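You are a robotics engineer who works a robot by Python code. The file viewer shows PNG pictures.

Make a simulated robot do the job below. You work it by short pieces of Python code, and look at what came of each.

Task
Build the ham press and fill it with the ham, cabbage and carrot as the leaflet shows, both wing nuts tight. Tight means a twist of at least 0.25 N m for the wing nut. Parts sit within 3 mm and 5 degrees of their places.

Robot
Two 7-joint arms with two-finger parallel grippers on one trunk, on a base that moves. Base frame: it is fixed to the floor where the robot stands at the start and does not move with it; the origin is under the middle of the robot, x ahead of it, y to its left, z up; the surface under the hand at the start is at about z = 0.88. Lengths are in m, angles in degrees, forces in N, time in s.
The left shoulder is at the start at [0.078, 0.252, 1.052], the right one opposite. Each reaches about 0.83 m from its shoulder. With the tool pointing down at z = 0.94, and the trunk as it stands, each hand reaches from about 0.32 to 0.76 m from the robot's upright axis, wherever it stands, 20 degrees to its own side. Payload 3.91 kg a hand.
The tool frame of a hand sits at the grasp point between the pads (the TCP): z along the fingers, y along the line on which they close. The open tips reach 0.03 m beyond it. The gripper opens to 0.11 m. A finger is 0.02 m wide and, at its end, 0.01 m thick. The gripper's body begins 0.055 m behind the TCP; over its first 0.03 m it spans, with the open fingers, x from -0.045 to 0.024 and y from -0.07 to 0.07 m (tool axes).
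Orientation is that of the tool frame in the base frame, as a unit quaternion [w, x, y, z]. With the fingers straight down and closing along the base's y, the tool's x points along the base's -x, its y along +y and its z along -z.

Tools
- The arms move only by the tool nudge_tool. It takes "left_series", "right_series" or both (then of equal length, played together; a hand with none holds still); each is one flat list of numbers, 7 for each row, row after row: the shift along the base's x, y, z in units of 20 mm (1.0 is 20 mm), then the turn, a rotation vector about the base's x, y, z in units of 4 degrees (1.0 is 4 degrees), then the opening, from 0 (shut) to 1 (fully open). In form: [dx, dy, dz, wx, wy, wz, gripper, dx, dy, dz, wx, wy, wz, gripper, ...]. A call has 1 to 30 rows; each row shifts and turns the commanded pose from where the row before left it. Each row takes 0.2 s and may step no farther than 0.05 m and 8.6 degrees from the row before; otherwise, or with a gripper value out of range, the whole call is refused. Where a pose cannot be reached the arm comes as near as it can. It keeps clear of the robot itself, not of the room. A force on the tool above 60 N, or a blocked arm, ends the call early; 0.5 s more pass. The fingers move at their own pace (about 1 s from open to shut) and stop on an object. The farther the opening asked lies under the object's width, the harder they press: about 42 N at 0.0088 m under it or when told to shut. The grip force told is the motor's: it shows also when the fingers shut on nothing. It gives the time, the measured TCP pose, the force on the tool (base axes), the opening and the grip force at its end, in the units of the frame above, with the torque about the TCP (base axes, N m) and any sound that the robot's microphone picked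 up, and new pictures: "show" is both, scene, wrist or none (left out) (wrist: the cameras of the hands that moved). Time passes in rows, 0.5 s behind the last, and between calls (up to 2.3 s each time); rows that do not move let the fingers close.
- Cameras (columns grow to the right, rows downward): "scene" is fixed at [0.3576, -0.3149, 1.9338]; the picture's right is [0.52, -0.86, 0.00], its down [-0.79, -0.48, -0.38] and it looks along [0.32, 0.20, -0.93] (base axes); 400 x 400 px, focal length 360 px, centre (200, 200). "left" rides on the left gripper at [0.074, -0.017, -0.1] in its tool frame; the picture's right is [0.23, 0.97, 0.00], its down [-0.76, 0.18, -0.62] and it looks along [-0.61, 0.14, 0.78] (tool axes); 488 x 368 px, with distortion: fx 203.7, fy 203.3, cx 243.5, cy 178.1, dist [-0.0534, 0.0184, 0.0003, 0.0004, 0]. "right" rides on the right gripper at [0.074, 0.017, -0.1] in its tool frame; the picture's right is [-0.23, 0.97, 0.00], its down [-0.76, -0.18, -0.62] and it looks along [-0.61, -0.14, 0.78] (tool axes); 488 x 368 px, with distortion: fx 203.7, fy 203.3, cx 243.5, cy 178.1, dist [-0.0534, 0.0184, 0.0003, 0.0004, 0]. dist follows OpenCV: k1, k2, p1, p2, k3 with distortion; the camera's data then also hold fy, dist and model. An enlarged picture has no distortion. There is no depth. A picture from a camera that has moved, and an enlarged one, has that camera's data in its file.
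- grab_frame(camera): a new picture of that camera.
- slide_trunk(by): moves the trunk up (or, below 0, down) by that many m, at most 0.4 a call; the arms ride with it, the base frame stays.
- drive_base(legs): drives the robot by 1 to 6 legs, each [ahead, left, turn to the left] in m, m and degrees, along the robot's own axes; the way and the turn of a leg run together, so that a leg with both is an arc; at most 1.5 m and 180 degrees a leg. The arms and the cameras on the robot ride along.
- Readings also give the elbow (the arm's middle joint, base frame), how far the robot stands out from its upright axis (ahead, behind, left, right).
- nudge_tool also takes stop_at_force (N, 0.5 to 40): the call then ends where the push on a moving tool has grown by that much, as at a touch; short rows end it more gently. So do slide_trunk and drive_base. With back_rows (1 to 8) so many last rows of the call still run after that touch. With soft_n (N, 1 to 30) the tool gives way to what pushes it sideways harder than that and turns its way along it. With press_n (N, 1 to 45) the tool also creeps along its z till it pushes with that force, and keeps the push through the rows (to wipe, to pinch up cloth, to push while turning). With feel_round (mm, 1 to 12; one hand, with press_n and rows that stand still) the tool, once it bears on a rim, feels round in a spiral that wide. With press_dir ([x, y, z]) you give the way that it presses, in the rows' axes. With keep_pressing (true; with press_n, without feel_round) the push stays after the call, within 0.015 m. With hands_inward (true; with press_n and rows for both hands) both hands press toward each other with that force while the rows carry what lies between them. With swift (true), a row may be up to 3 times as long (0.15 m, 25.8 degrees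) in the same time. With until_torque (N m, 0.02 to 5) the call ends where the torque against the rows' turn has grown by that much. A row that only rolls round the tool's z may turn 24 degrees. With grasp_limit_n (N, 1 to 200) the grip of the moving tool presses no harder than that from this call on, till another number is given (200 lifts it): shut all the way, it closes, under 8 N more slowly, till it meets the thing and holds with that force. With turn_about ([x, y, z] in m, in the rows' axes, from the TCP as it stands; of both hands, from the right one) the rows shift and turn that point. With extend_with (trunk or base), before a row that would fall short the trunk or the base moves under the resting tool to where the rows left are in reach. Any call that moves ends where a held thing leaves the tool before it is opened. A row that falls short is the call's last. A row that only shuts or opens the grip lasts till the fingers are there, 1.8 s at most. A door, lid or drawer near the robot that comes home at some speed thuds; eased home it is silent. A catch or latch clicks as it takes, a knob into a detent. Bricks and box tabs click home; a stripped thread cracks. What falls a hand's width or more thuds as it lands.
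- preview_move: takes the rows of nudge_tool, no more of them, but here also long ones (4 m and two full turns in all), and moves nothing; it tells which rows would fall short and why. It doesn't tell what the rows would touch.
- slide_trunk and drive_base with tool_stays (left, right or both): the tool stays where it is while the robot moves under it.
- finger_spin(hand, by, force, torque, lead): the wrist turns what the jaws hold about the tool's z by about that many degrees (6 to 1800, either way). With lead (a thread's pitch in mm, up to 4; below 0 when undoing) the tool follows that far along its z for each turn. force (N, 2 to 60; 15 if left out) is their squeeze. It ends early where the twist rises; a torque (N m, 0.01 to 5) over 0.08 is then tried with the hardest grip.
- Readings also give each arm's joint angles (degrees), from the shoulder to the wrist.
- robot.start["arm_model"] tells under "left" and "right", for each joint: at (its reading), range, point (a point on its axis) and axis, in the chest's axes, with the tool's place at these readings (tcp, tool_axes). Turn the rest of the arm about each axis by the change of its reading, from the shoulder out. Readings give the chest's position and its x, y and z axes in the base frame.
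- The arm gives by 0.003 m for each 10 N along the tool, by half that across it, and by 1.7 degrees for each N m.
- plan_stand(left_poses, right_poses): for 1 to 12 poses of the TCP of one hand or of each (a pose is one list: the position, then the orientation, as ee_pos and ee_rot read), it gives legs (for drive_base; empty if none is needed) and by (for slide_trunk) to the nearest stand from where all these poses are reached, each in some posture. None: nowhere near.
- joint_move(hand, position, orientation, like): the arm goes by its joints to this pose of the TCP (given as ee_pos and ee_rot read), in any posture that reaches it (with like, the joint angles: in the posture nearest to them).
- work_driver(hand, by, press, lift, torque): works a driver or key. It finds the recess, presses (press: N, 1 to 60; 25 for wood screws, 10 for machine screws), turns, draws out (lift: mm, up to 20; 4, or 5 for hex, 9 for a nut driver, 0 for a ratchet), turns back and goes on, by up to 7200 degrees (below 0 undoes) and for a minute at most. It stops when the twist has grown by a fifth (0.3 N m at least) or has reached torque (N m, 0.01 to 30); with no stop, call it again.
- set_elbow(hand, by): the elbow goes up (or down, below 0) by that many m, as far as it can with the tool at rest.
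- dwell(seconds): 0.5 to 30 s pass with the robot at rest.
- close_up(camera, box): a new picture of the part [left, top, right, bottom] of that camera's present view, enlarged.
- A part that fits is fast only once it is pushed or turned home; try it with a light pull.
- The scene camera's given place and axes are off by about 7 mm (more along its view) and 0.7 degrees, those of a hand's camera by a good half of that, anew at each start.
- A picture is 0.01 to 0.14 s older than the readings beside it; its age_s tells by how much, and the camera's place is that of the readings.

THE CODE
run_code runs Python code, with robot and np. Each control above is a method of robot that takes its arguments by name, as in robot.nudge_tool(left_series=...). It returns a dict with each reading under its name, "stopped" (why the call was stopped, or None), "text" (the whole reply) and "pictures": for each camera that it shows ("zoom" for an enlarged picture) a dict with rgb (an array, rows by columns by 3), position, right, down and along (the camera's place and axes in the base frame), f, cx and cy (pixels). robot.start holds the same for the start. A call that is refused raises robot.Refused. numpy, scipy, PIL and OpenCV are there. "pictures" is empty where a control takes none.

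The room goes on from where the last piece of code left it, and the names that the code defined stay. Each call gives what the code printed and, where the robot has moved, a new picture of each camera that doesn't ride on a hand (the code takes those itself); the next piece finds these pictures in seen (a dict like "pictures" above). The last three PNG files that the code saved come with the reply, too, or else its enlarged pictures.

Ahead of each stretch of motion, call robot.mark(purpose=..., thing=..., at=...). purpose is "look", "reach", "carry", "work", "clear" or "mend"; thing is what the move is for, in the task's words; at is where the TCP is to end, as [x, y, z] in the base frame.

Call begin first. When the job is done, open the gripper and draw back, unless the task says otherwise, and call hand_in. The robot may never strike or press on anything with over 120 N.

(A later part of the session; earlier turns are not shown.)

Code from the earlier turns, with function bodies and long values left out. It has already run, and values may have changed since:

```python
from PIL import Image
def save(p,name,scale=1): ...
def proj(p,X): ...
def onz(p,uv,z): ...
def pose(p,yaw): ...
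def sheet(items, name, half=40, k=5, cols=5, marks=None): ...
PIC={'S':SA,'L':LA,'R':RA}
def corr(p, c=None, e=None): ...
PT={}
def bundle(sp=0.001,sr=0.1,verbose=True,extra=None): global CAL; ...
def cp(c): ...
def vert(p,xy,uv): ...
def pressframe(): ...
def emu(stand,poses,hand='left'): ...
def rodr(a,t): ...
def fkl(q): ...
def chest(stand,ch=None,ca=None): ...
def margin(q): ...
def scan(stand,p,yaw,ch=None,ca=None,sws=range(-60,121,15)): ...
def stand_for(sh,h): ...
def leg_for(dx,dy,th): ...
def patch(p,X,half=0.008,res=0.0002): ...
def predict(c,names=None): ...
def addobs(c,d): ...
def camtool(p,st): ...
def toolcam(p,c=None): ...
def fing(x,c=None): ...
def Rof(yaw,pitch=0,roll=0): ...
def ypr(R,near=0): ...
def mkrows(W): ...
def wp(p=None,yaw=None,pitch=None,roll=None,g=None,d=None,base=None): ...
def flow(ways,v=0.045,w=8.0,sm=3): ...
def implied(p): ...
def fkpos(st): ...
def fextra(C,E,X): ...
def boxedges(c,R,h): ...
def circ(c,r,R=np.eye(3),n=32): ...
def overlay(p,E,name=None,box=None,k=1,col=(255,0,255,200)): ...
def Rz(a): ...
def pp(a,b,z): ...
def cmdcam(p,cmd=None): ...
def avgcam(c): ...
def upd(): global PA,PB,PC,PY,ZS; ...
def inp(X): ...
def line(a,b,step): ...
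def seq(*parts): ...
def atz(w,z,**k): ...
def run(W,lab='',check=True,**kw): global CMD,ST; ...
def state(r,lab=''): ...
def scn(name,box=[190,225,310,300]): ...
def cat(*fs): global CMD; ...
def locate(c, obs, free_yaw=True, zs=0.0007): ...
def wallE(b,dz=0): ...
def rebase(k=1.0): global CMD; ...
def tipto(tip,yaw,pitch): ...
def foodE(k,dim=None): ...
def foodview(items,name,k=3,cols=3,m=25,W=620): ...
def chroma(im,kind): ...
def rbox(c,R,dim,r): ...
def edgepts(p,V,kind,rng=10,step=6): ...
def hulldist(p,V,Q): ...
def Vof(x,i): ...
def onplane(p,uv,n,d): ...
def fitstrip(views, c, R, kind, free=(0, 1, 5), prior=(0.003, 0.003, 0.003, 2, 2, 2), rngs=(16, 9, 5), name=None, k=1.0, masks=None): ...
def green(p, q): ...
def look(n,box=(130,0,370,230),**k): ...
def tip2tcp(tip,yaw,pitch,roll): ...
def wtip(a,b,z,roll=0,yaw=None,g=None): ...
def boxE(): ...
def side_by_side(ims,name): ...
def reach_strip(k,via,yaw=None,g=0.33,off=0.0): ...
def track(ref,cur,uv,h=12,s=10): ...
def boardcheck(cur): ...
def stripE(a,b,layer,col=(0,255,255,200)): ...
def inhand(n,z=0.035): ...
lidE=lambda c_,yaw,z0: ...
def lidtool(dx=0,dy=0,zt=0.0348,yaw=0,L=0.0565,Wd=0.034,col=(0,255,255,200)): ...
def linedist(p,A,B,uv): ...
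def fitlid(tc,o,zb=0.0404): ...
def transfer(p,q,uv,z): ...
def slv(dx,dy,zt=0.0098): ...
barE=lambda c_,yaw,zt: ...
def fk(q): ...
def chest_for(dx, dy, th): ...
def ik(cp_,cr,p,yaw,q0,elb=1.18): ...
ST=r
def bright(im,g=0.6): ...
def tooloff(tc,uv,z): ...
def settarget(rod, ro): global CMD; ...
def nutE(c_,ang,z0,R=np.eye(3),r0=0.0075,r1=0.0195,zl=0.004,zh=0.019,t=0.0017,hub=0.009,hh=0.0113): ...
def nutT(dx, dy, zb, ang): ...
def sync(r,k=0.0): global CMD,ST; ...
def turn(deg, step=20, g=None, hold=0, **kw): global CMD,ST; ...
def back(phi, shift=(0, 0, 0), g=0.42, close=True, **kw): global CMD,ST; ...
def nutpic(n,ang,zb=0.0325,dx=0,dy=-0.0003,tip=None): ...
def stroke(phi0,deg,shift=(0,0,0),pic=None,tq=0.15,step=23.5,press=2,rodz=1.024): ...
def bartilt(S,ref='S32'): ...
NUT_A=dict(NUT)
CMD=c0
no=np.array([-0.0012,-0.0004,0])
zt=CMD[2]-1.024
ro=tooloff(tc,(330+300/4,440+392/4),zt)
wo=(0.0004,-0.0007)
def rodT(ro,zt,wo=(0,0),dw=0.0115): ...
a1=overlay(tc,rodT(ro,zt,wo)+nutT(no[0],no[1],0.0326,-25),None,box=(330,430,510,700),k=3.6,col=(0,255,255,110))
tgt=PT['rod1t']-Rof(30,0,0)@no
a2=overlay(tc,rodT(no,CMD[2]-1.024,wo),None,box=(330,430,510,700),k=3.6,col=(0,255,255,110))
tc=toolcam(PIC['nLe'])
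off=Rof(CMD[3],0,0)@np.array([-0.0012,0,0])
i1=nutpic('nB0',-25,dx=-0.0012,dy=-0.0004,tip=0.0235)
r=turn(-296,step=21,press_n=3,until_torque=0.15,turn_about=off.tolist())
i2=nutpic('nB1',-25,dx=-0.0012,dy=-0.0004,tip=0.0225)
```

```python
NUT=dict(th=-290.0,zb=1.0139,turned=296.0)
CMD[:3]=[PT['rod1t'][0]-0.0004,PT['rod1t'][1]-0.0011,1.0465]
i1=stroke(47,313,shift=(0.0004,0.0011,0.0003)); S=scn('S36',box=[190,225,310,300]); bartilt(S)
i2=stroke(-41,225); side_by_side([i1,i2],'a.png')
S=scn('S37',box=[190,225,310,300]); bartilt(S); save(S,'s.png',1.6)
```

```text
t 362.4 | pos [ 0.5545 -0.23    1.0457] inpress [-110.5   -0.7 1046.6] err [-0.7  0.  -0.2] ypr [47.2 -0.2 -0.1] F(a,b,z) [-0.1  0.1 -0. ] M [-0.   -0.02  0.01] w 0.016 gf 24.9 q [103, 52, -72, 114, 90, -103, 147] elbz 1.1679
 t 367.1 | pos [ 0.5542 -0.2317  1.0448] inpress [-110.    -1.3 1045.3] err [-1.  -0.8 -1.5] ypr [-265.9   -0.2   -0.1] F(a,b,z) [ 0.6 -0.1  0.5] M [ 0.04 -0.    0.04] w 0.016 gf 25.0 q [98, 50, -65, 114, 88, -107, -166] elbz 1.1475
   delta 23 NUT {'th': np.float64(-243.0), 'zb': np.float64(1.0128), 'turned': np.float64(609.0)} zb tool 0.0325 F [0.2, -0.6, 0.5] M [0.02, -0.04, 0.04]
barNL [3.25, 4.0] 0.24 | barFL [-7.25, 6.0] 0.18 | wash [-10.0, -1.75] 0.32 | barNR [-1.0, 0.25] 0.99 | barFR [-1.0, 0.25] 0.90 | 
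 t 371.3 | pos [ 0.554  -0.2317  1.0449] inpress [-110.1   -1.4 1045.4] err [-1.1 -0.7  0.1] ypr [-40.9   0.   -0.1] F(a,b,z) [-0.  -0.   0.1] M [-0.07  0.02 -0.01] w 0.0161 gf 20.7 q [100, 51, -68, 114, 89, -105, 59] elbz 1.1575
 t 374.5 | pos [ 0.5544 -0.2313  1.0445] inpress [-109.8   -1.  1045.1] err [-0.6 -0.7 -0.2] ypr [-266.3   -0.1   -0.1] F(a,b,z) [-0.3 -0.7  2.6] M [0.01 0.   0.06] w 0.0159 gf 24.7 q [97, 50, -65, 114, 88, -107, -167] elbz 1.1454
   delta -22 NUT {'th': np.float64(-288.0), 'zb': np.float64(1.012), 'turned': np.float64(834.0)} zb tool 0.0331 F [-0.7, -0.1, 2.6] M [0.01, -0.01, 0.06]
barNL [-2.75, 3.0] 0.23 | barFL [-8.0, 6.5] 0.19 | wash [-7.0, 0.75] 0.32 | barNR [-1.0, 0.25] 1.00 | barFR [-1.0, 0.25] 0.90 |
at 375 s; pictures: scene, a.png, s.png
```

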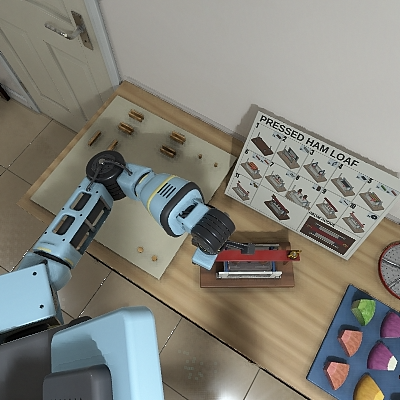

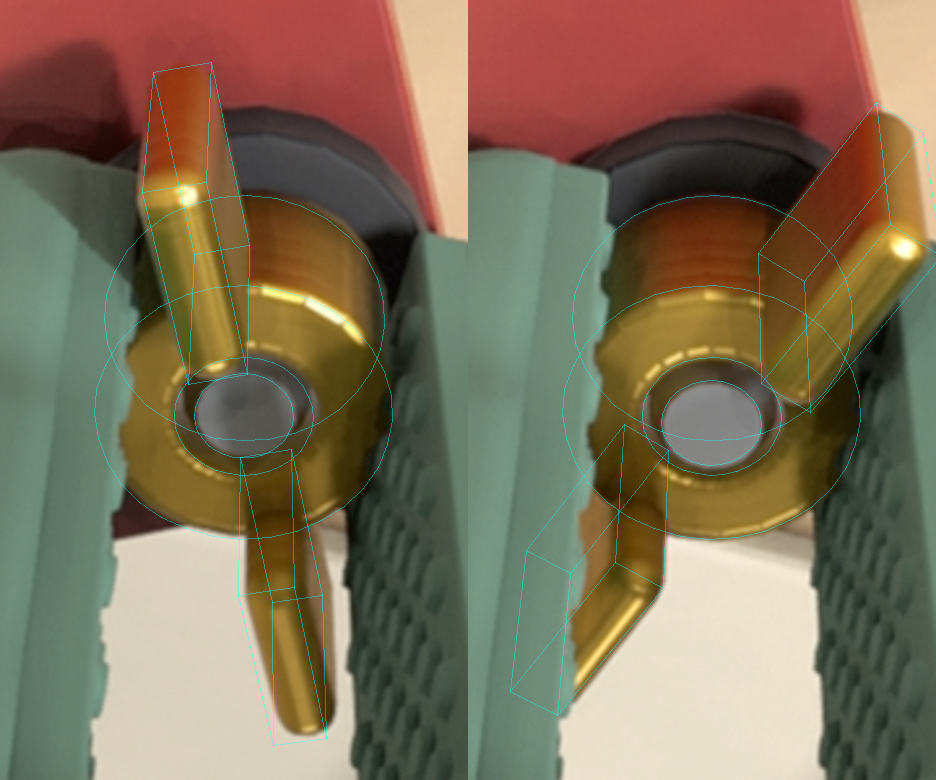

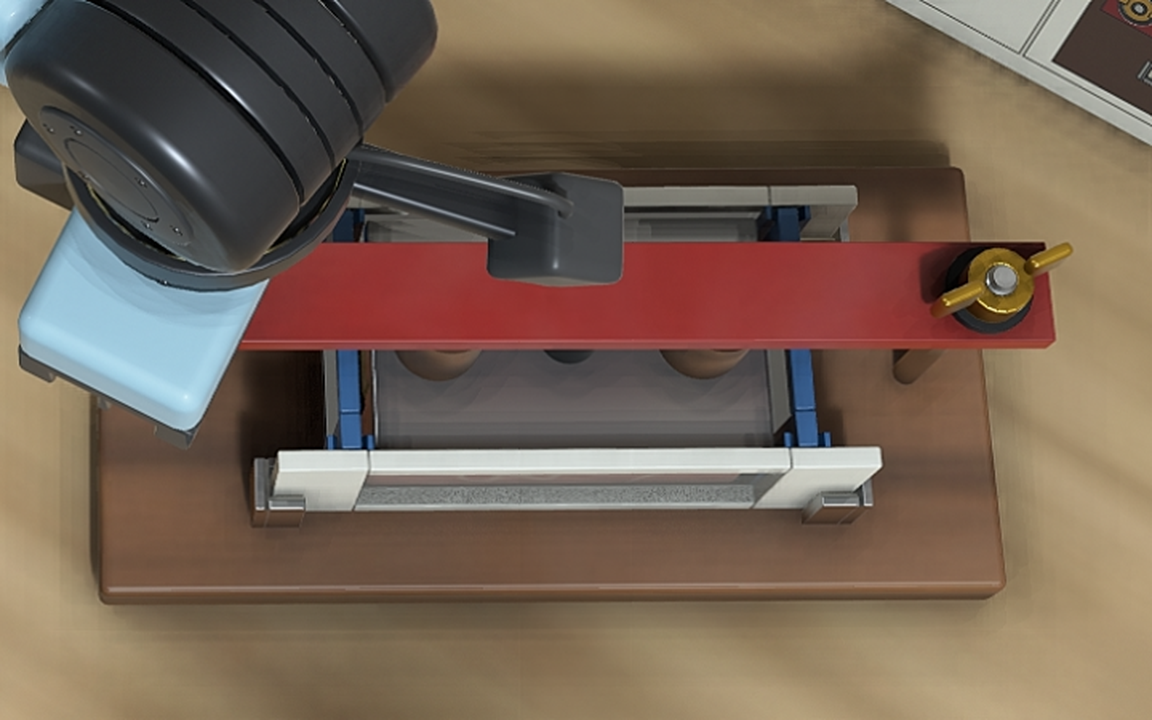

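```python
i1=stroke(49,315,tq=0.16); ims=[i1]
if ST['stopped'] is None:
    ims.append(stroke(-41,225,tq=0.16))
print(ST['stopped']); side_by_side(ims,'a.png')
S=scn('S38',box=[190,225,310,300]); boardcheck(S); save(S,'s.png',1.6)
```

```text
t 380.1 | pos [ 0.5546 -0.23    1.0431] inpress [-110.     0.2 1043.2] err [ 0.3  0.1 -2. ] ypr [49.  -0.2  0.2] F(a,b,z) [0.4 0.3 0.1] M [ 0.01 -0.01  0.01] w 0.0159 gf 24.8 q [102, 52, -71, 114, 90, -103, 149] elbz 1.1627
 t 384.8 | pos [ 0.5544 -0.231   1.0421] inpress [-109.7   -0.1 1041.9] err [ 0.2 -0.4 -3.2] ypr [-265.9   -0.1   -0.1] F(a,b,z) [0.6 0.6 1.9] M [-0.02 -0.01  0.1 ] w 0.0159 gf 24.5 q [97, 51, -66, 114, 88, -106, -166] elbz 1.151
   delta 23 NUT {'th': np.float64(-243.0), 'zb': np.float64(1.0109), 'turned': np.float64(1149.0)} zb tool 0.031 F [0.8, -0.2, 1.9] M [-0.02, 0.01, 0.1]
 t 389.4 | pos [ 0.5535 -0.23    1.0412] inpress [-111.1   -0.9 1041. ] err [-1.2  0.4 -0.9] ypr [-41.1  -0.1  -0.1] F(a,b,z) [ 0.  -0.3  0. ] M [0.02 0.02 0.03] w 0.0159 gf 24.7 q [99, 51, -68, 114, 88, -105, 59] elbz 1.1577
 t 394.1 | pos [ 0.5558 -0.2309  1.0406] inpress [-109.7    0.  1040.5] err [ 0.3 -0.3 -1.5] ypr [-195.4   -0.1   -0.1] F(a,b,z) [ 0.   0.4 -0.2] M [ 0.03 -0.01 -0.13] w 0.0159 gf 24.4 q [97, 51, -65, 114, 88, -106, -96] elbz 1.1461
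   STOP stopped in row 8 (left hand): the torque grew by the amount asked; the commanded pose is now the measured one
   delta -22 NUT {'th': np.float64(-217.4014), 'zb': np.float64(1.0104), 'turned': np.float64(1303.4014)} zb tool 0.0301 F [0.4, 0.2, -0.2] M [0.01, -0.03, -0.13]
stopped in row 8 (left hand): the torque grew by the amount asked; the commanded pose is now the measured one
rod1 [1.38, -4.37] 0.46 | rod2 [-0.12, 0.23] 0.46 | s1 [-1.96, -0.8] 0.25 | s3 [4.6, 2.42] 0.52 | s2 [-0.12, -0.23] 0.95 | s4 [-0.12, 0.12] 0.94 | cornerNL [-0.12, -0.0] 0.83 | cornerNR [0.0, -0.0] 1.00 | cornerFR [-0.12, -0.12] 0.98 | w1L [0.23, -1.61] 0.46 | w1R [0.8, -0.23] 0.97 | w2L [-0.12, -0.0] 0.99 | w2R [-0.23, 0.34] 0.99 |
at 394 s; pictures: scene, a.png, s.png
```

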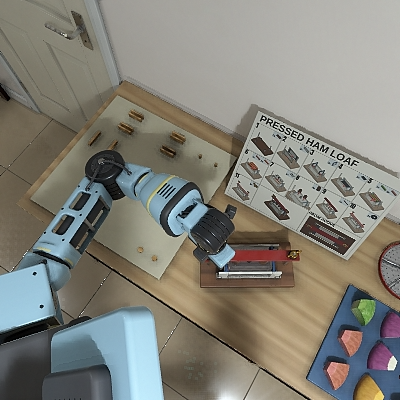

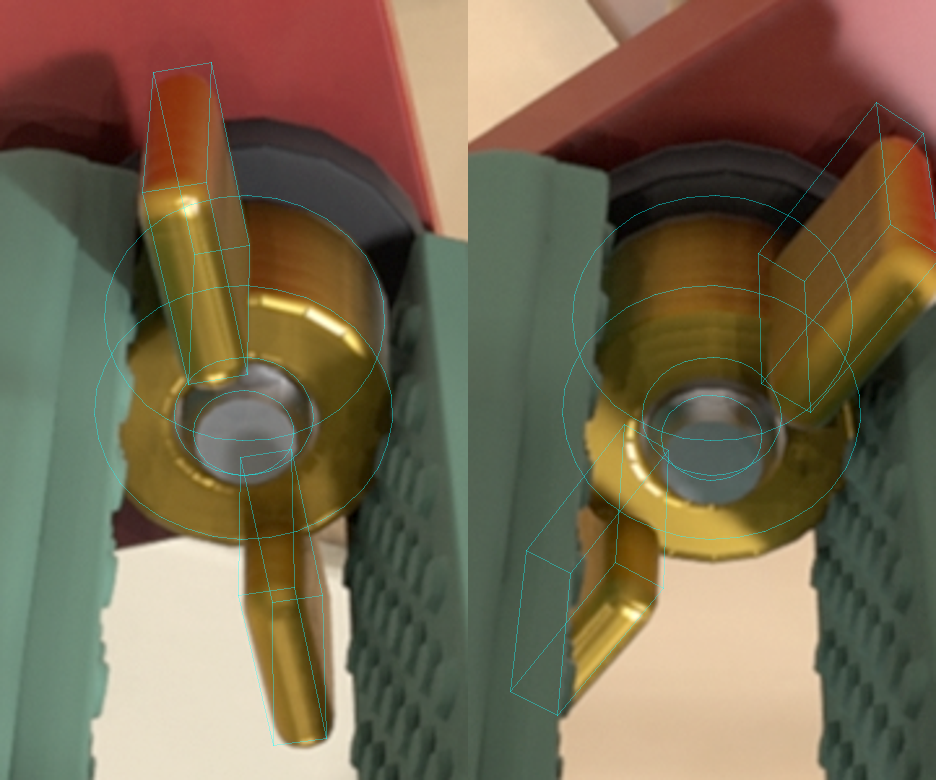

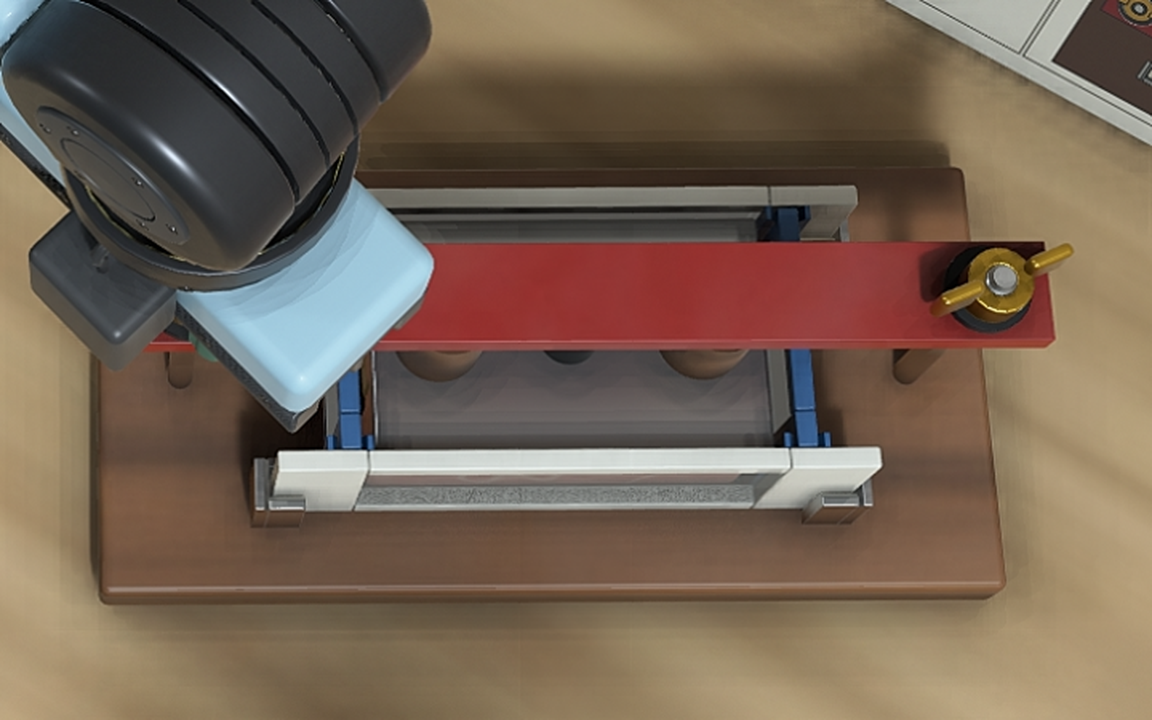

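```python
y0=CMD[3]
r=turn(-70,step=14,until_torque=0.5); d=CMD[3]-y0
NUT['th']=CMD[3]-24; NUT['zb']+=d/360*0.00125; NUT['turned']-=d; print(NUT,r['left_moment'],r['left_wrist_force'])
nutpic('nB5',-24,zb=0.0301,tip=0.0301-(1.024-NUT['zb'])).save('a.png')
```

```text
t 395.9 | pos [ 0.5554 -0.2309  1.0404] inpress [-109.8   -0.2 1040.4] err [ 0.1 -0.4 -0.1] ypr [-264.6    0.1   -0.1] F(a,b,z) [-1.3 -0.3  0.1] M [0.02 0.06 0.14] w 0.0168 gf 27.9 q [100, 52, -69, 114, 89, -104, -165] elbz 1.1567
{'th': np.float64(-289.40142126235236), 'zb': np.float64(1.0101590228428394), 'turned': np.float64(1373.4014212623524)} [0.06, 0.01, 0.14] [-0.9, 1.0, 0.1]
at 396 s; pictures: scene, a.png
```

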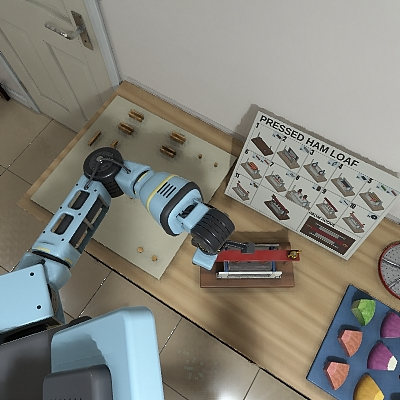

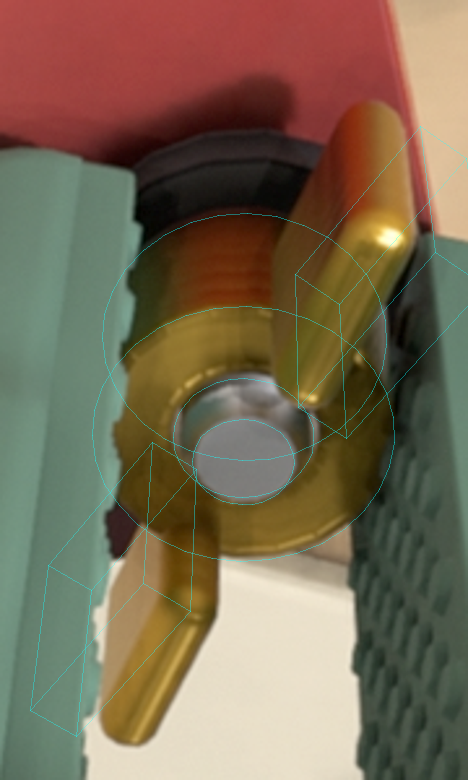

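```python
NUT['th']=-277.0; NUT['turned']-=12
r=back(57.0,shift=(-0.0001,0.0001,0.002),grasp_limit_n=200)
i1=nutpic('nB6',26,zb=0.0322,tip=0.0322-(1.024-NUT['zb']))
y0=CMD[3]
r=turn(-180,step=18,until_torque=0.45,hold=2); d=CMD[3]-y0
NUT['th']=CMD[3]+26; NUT['zb']+=d/360*0.00125; NUT['turned']-=d; print(NUT,r['left_moment'],r['left_wrist_force'])
i2=nutpic('nB7',26,zb=0.0322,tip=0.0322-(1.024-NUT['zb'])); side_by_side([i1,i2],'a.png')
S=scn('S39',box=[190,225,310,300]); boardcheck(S)
```

```text
t 400.6 | pos [ 0.5541 -0.2305  1.0413] inpress [-110.4   -0.6 1042. ] err [-0.5 -0.2 -0.4] ypr [57.8  0.1 -0.3] F(a,b,z) [0.1 0.1 0.3] M [-0.03 -0.12  0.12] w 0.0157 gf 41.6 q [102, 52, -72, 114, 90, -103, 157] elbz 1.167
 t 403.0 | pos [ 0.5552 -0.2303  1.0425] inpress [-110.1    0.5 1042.8] err [0.6 0.2 0.4] ypr [-27.8   0.   -0. ] F(a,b,z) [-1.4  2.1  0.1] M [0.06 0.04 0.52] w 0.0165 gf 41.9 q [102, 52, -71, 114, 90, -103, 72] elbz 1.1666
   STOP stopped in row 7 (left hand): the torque grew by the amount asked; the commanded pose is now the measured one
{'th': np.float64(-1.766836072617611), 'zb': np.float64(1.0098646935509206), 'turned': np.float64(1446.1682573349701)} [0.06, -0.03, 0.52] [1.1, 2.3, 0.1]
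rod1 [-4.6, -3.68] 0.42 | rod2 [0.12, -1.27] 0.44 | s1 [-4.6, 4.6] 0.25 | s3 [4.6, 1.38] 0.51 | s2 [-0.46, 0.58] 0.95 | s4 [-0.34, -1.04] 0.92 | cornerNL [-0.58, 1.27] 0.81 | cornerNR [-0.46, -1.61] 0.98 | cornerFR [0.69, -1.5] 0.98 | w1L [1.15, -1.04] 0.47 | w1R [1.38, -1.27] 0.95 | w2L [-0.34, 0.8] 0.99 | w2R [-0.34, -0.8] 1.00 |
at 403 s; pictures: scene, a.png
```

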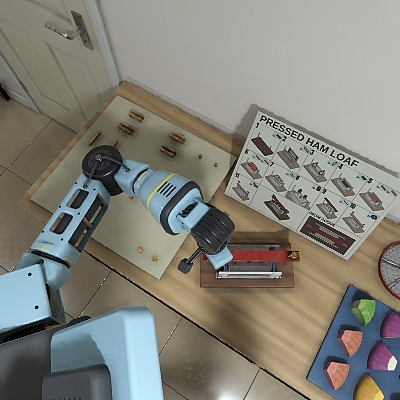

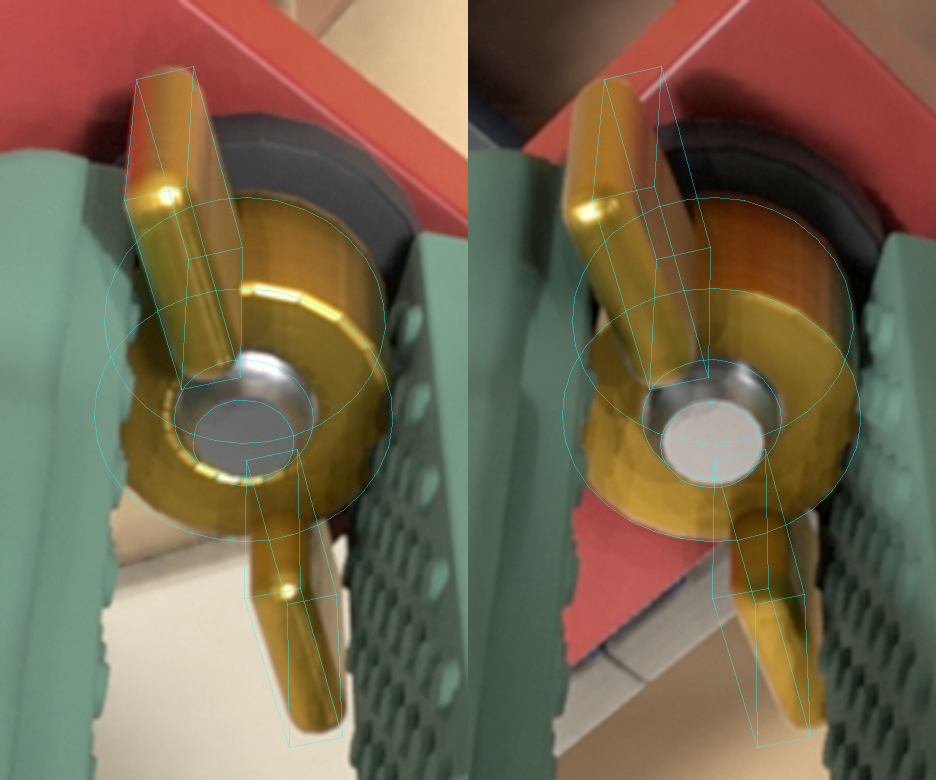

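```python
print(r['text'][-300:])
robot.mark(purpose='clear',thing='wing nut',at=[PT['rod1t'][0],PT['rod1t'][1],1.075])
r=run([wp(g=0.28)])
S=scn('S40',box=[190,225,310,300]); boardcheck(S)
u=proj(S,PT['rod2t'])[0]
overlay(S,nutE(PT['rod2t'],NUT_A['th'],NUT_A['zb'])+circ(PT['rod2t'],0.003),'s.png',box=(u[0]-70,u[1]-50,u[0]+70,u[1]+60),k=7,col=(0,255,255,130)); print(u)
```

```text
0.1475, -38.5]
stands out: [0.496, 0.28, 0.569, 0.525]
chest position: [0.0751, -0.1664, 1.1977]
chest axes: [[0.7324, -0.5802, -0.3564], [0.6209, 0.7839, -0.0003], [0.2796, -0.221, 0.9343]]
stopped in row 7 (left hand): the torque grew by the amount asked; the commanded pose is now the measured one
 t 403.8 | pos [ 0.5539 -0.2316  1.0418] inpress [-109.8   -1.1 1042.5] err [-0.6 -0.9  0. ] ypr [-29.4   0.   -0. ] F(a,b,z) [-0.2  1.   0. ] M [0.02 0.03 0.01] w 0.0303 gf 0.0 q [102, 52, -71, 114, 90, -103, 70] elbz 1.1666
rod1 [-4.6, -4.6] 0.39 | rod2 [0.12, -1.27] 0.44 | s1 [-4.6, 3.45] 0.34 | s3 [4.6, 1.38] 0.50 | s2 [-0.46, 0.58] 0.95 | s4 [-0.34, -1.04] 0.91 | cornerNL [-0.58, 1.27] 0.81 | cornerNR [-0.46, -1.61] 0.98 | cornerFR [0.69, -1.5] 0.98 | w1L [1.5, -2.88] 0.48 | w1R [1.38, -1.27] 0.95 | w2L [-0.34, 0.8] 0.99 | w2R [-0.34, -0.8] 1.00 | 
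[628.1959 173.5188]
at 404 s; pictures: scene, s.png
```

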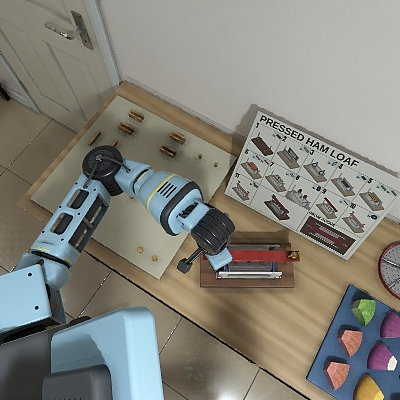

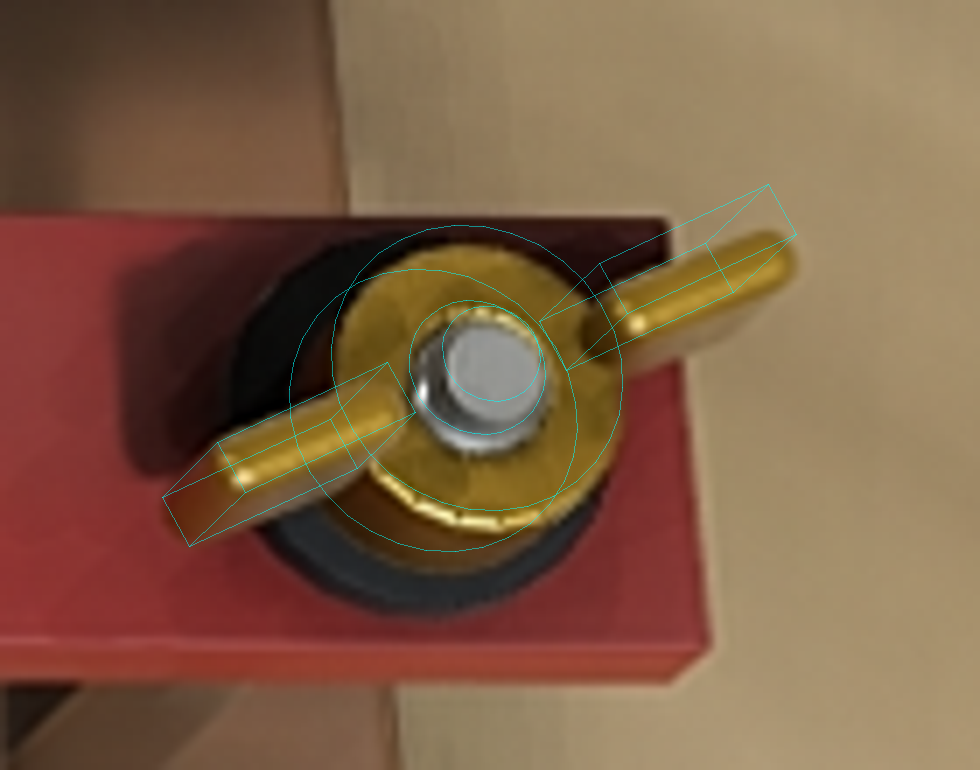

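```python
PT['rod2t']=onz(S,(u[0]-70+495/7,u[1]-50+372/7),1.024).reshape(3); r2=PT['rod2t']; print(inp(r2))
robot.mark(purpose='reach',thing='wing nut',at=[r2[0],r2[1],1.0415])
CMD[3]=-29.4; CMD[4:6]=0
W=[wp(d=[0,0,0.010]),wp(d=[0,0,0.025])]
c0=CMD.copy(); CMD=W[-1].copy()
W+=flow([wp(pp(-0.10,0,1.08),-31),wp(pp(0.10,-0.001,1.085),-62),wp([r2[0],r2[1],1.075],-63.5),wp([r2[0],r2[1],1.052],-63.5)],v=0.035)
CMD=c0
r=run(W); rebase(0.7)
zb=CMD[2]-NUT_A['zb']
nutpic('nA8',26,zb=zb,tip=CMD[2]-1.024).save('a.png'); print(zb)
```

```text
[ 110.3   -1.5 1024. ]
 t 406.6 | pos [ 0.6657 -0.4202  1.0519] inpress [ 109.6   -1.7 1052.4] err [-0.6  0.5  0.4] ypr [-63.3   0.    0.2] F(a,b,z) [ 0.4 -0.3  1. ] M [0.01 0.04 0.01] w 0.0303 gf 0.1 q [111, 14, -79, 47, 83, -99, 7] elbz 1.1979
  rebase [-0.3  0.1  0.2] [ 0.18  0.03 -0.01]
0.04305525800731291
at 407 s; pictures: scene, a.png
```

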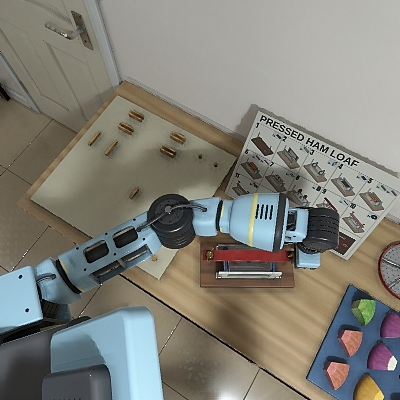

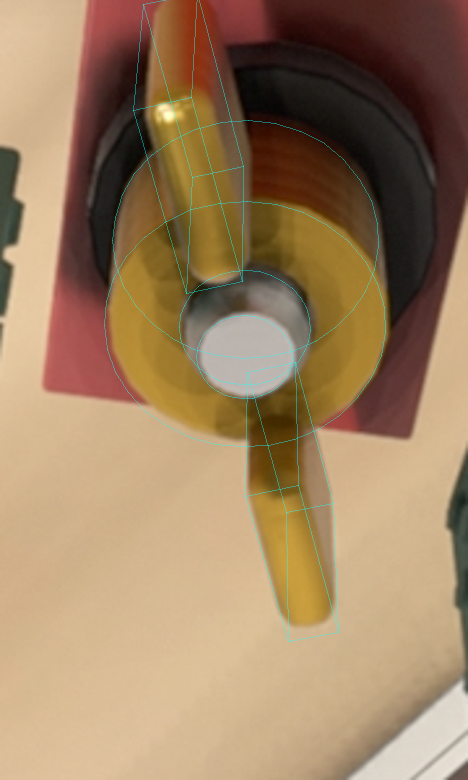

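```python
r=run([wp([r2[0],r2[1],z],g=0.22) for z in (1.047,1.0435,1.0418)])
robot.mark(purpose='work',thing='wing nut',at=[r2[0],r2[1],1.0415])
r=run([wp(g=0)],grasp_limit_n=200); M0=r['left_moment'][2]; turn.j7=r['left_joint angles'][6]
NUT=dict(NUT_A); y0=CMD[3]
i1=nutpic('nA9',24,zb=0.0325,tip=0.0325-(1.024-NUT['zb']))
r=turn(-100,step=5,until_torque=float(max(0.2,0.37-M0))); print(M0,CMD[3]-y0,r['left_moment'],r['left_wrist_force'],r.get('heard'))
i2=nutpic('nA10',24,zb=0.0325,tip=0.0325-(1.024-NUT['zb'])); side_by_side([i1,i2],'a.png')
S=scn('S41',box=[190,225,310,300]); boardcheck(S)
```

```text
t 407.7 | pos [ 0.6657 -0.4215  1.0414] inpress [ 110.8   -2.8 1041.9] err [-0.8 -1.1  0.1] ypr [-63.3   0.    0.2] F(a,b,z) [-0.3 -0.4 -0.4] M [-0.03 -0.01  0.01] w 0.0243 gf 0.1 q [110, 14, -79, 47, 82, -98, 7] elbz 1.1927
 t 408.2 | pos [ 0.6654 -0.4211  1.0418] inpress [ 110.3   -2.4 1042.3] err [-0.8 -0.5  0.5] ypr [-63.3   0.    0.2] F(a,b,z) [0.4 0.4 0.4] M [ 0.08 -0.06  0.04] w 0.0157 gf 42.0 q [110, 14, -79, 48, 82, -98, 8] elbz 1.1951
 t 409.1 | pos [ 0.6656 -0.4216  1.0418] inpress [ 110.8   -2.3 1042. ] err [-0.5 -0.9  0.2] ypr [-66.1   0.2   0.1] F(a,b,z) [0.9 1.  0.6] M [-0.06  0.06  0.11] w 0.0159 gf 41.7 q [110, 14, -78, 47, 82, -98, 4] elbz 1.1925
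   STOP stopped in row 3 (left hand): the torque grew by the amount asked; the commanded pose is now the measured one
0.04 -2.576778868211022 [0.02, 0.08, 0.11] [1.3, -0.3, 0.6] None
rod1 [-4.6, 4.6] 0.42 | rod2 [2.53, -3.8] 0.30 | s1 [2.64, -3.91] 0.55 | s3 [4.6, 1.61] 0.40 | s2 [-0.46, 0.58] 0.96 | s4 [-0.46, -1.15] 0.89 | cornerNL [-0.69, 1.27] 0.80 | cornerNR [-0.46, -1.61] 0.98 | cornerFR [1.04, -4.26] 0.47 | w1L [0.69, 0.23] 0.92 | w1R [2.76, 4.6] -0.08 | w2L [-0.46, 0.69] 0.99 | w2R [-0.34, -0.8] 1.00 |
at 409 s; pictures: scene, a.png
```

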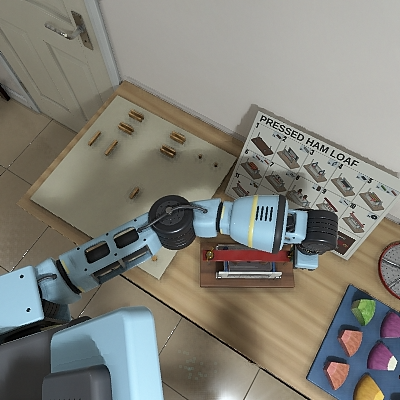

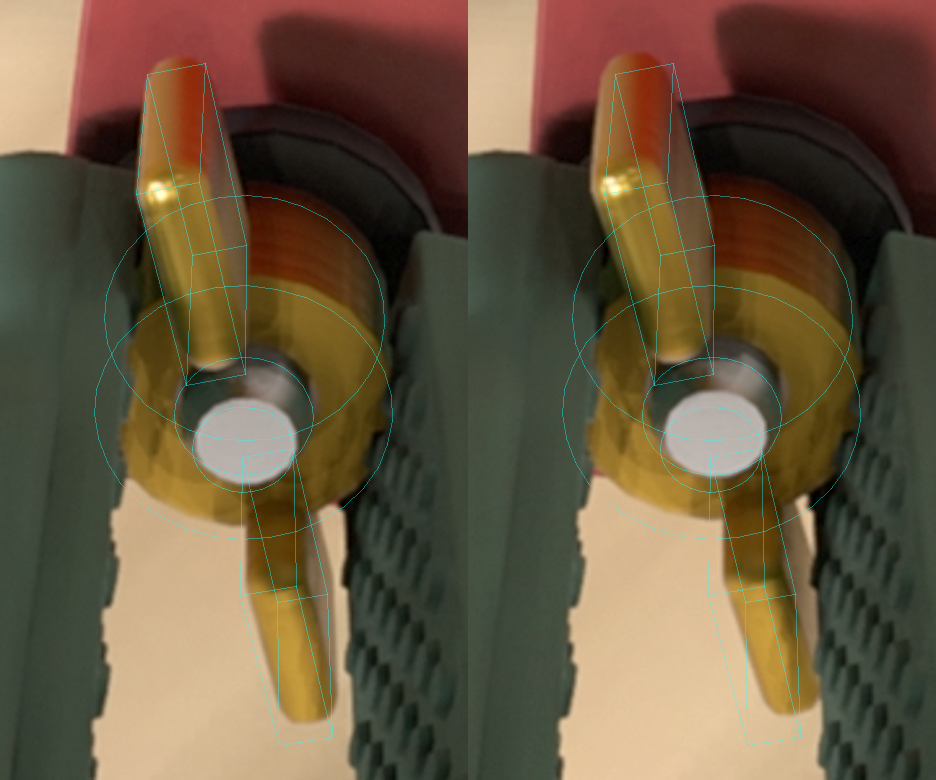

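```python
y0=CMD[3]
r=turn(-8,step=1,until_torque=0.3); print(CMD[3]-y0,r['left_moment'],r['left_wrist_force'],r.get('heard'))
i3=nutpic('nA11',24,zb=0.0325,tip=0.0325-(1.024-NUT['zb'])); side_by_side([i2,i3],'a.png')
S=scn('S42',box=[190,225,310,300]); boardcheck(S)
```

```text
t 410.6 | pos [ 0.6655 -0.4213  1.0418] inpress [ 110.4   -2.1 1042.1] err [-0.4 -0.4  0.3] ypr [-67.8  -0.2   0.3] F(a,b,z) [ 0.8 -0.   0.2] M [ 0.01 -0.03  0.09] w 0.016 gf 42.0 q [110, 15, -78, 48, 82, -98, 3] elbz 1.1936
   STOP stopped in row 3 (left hand): the torque grew by the amount asked; the commanded pose is now the measured one
-1.7477689081649856 [-0.02, -0.02, 0.09] [0.4, -0.7, 0.2] None
rod1 [-4.6, 4.6] 0.42 | rod2 [0.46, -2.64] 0.31 | s1 [3.22, -4.37] 0.58 | s3 [3.56, 2.64] 0.47 | s2 [-0.46, 0.58] 0.96 | s4 [-0.46, -1.15] 0.89 | cornerNL [-0.69, 1.27] 0.80 | cornerNR [-0.46, -1.61] 0.98 | cornerFR [0.92, -2.18] 0.50 | w1L [0.69, 0.23] 0.92 | w1R [4.6, -4.6] -0.15 | w2L [-0.46, 0.69] 0.99 | w2R [-0.34, -0.8] 1.00 |
at 411 s; pictures: scene, a.png
```

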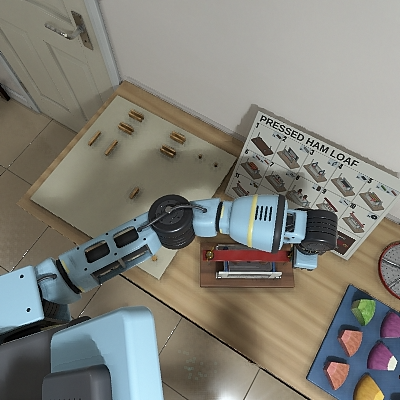

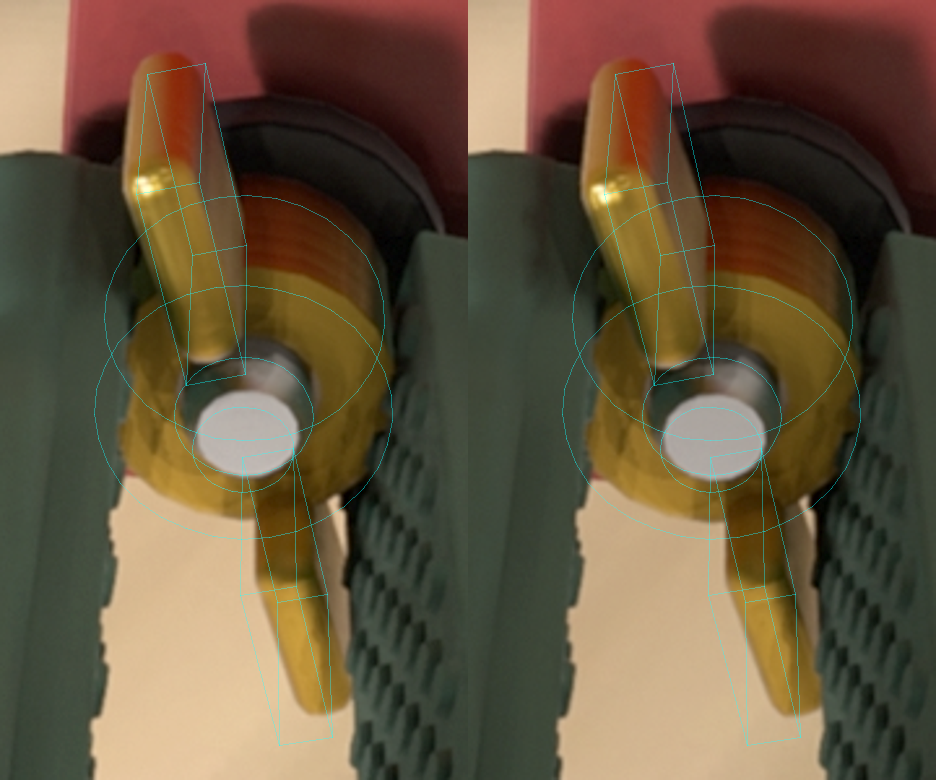

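```python
robot.mark(purpose='clear',thing='wing nut',at=[0.57,-0.10,1.11])
CMD[4:6]=0
r=run([wp(g=0.3)])
W=[wp(d=[0,0,0.010]),wp(d=[0,0,0.026])]
c0=CMD.copy(); CMD=W[-1].copy()
W+=flow([wp(d=[0,0,0.022],g=0.45),wp([0.645,-0.31,1.11],-60,g=1.0),wp([0.57,-0.10,1.11],-50,g=1.0)],v=0.04)
CMD=c0
r=run(W)
S=scn('S43',box=[190,225,310,300]); save(S,'s.png',2)
pr_=robot.grab_frame(camera='right')['pictures']['right']; Image.fromarray(pr_['rgb']).resize((976,736)).save('a.png')
pl_=robot.grab_frame(camera='left')['pictures']['left']; Image.fromarray(pl_['rgb']).resize((976,736)).save('b.png')
```

```text
t 411.2 | pos [ 0.6655 -0.4213  1.0418] inpress [ 110.4   -2.1 1042.1] err [-0.4 -0.4  0.3] ypr [-67.8  -0.2   0.3] F(a,b,z) [ 0.1 -0.1  0.7] M [ 0.01  0.01 -0.02] w 0.033 gf 0.1 q [110, 15, -78, 48, 82, -98, 3] elbz 1.1936
 t 414.3 | pos [ 0.5709 -0.0991  1.1105] inpress [-214.6   80.5 1111.1] err [0.3 0.4 1.1] ypr [-50.3  -0.3   0.4] F(a,b,z) [ 0.5  0.3 -0.4] M [-0.01  0.01  0.  ] w 0.1093 gf 0.0 q [116, 75, -74, 122, 102, -106, 38] elbz 1.2094
at 414 s; pictures: scene, s.png, a.png, b.png
```

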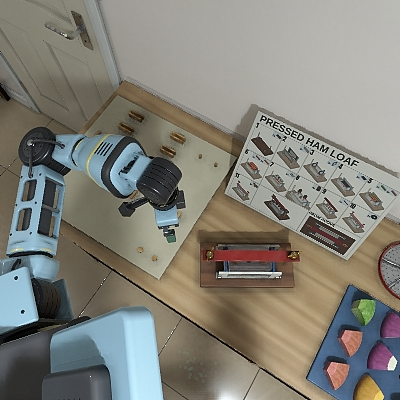

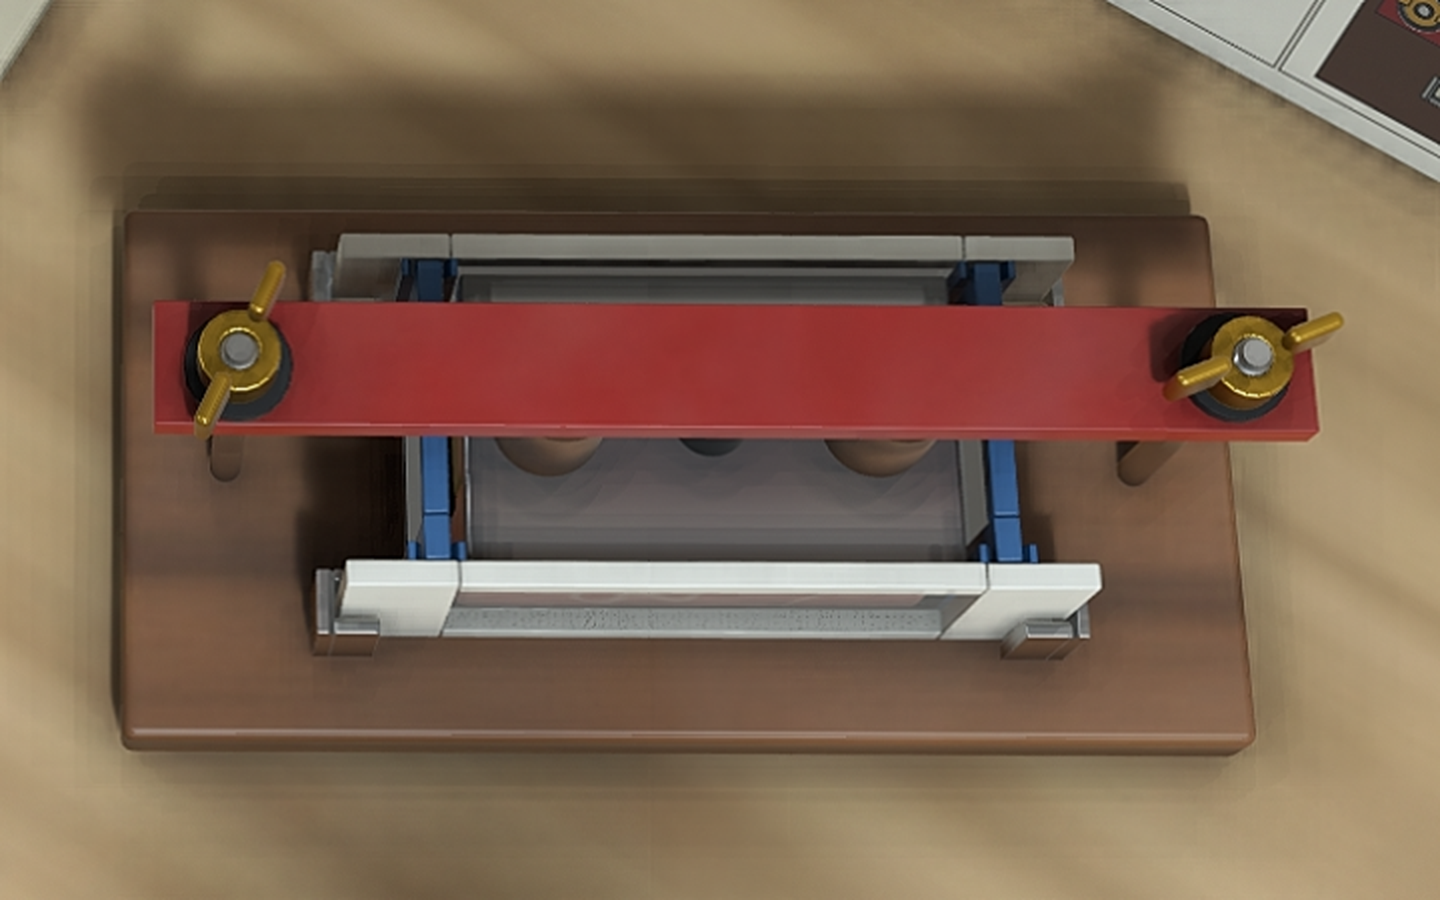

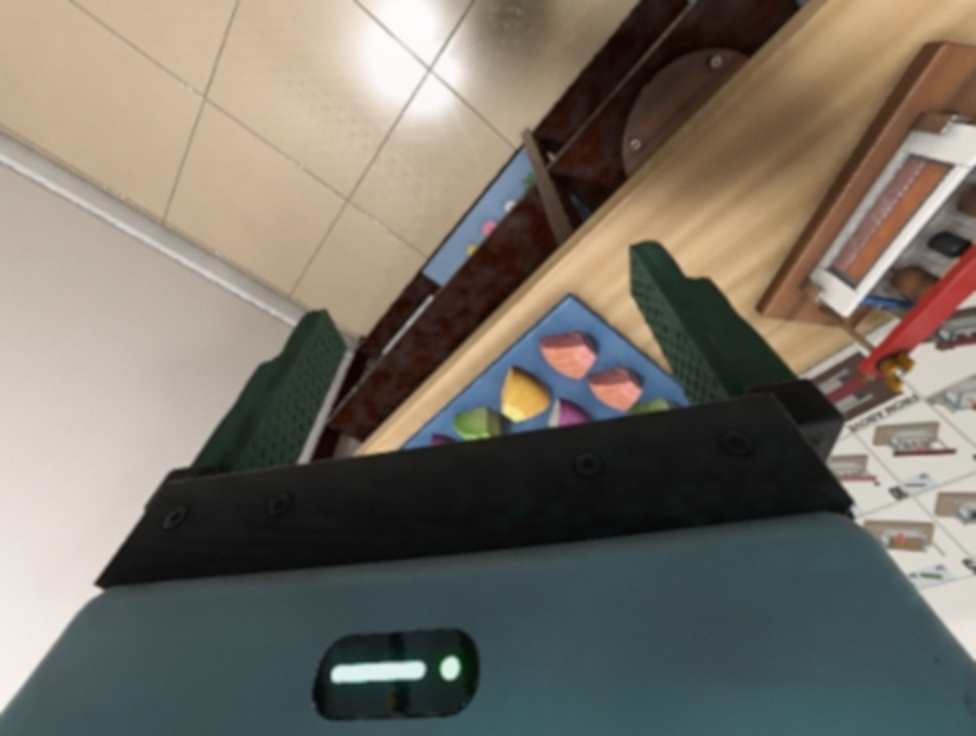

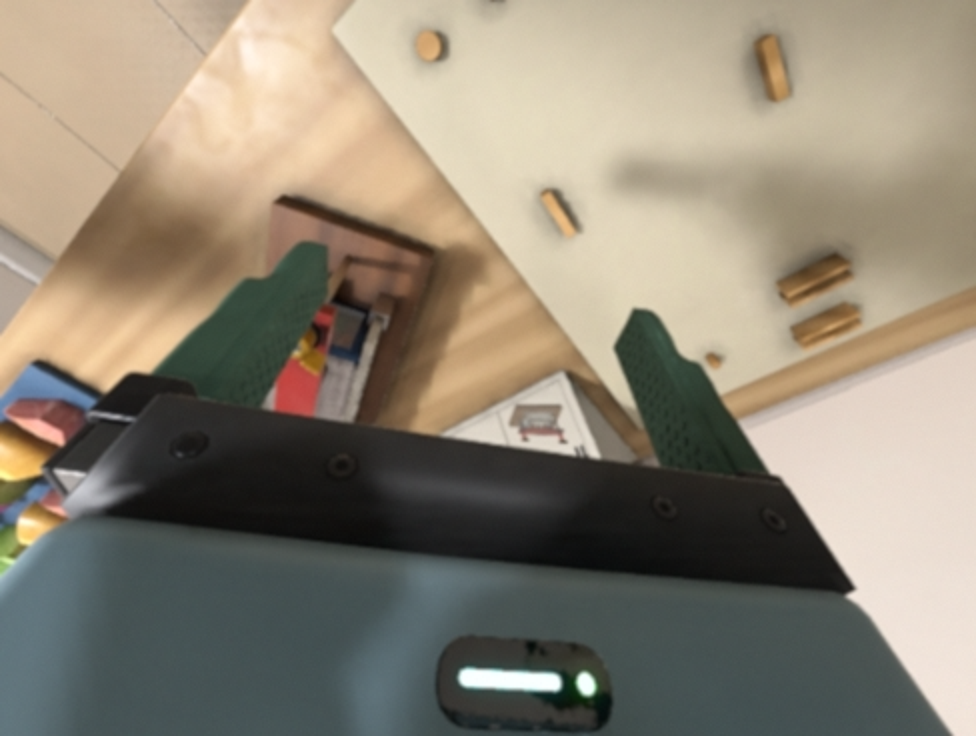

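```python
z=robot.close_up(camera='right',box=[378,40,488,205])['pictures']['zoom']; Image.fromarray(z['rgb']).rotate(-55,expand=True).resize((1100,1100)).save('a.png')
L=scn('S44',box=[220,100,400,265]); save(L,'s.png',1.4)
M_=scn('S45',box=[25,90,235,285]); save(M_,'b.png',0.8)
```

```text
at 414 s; pictures: a.png, s.png, b.png
```

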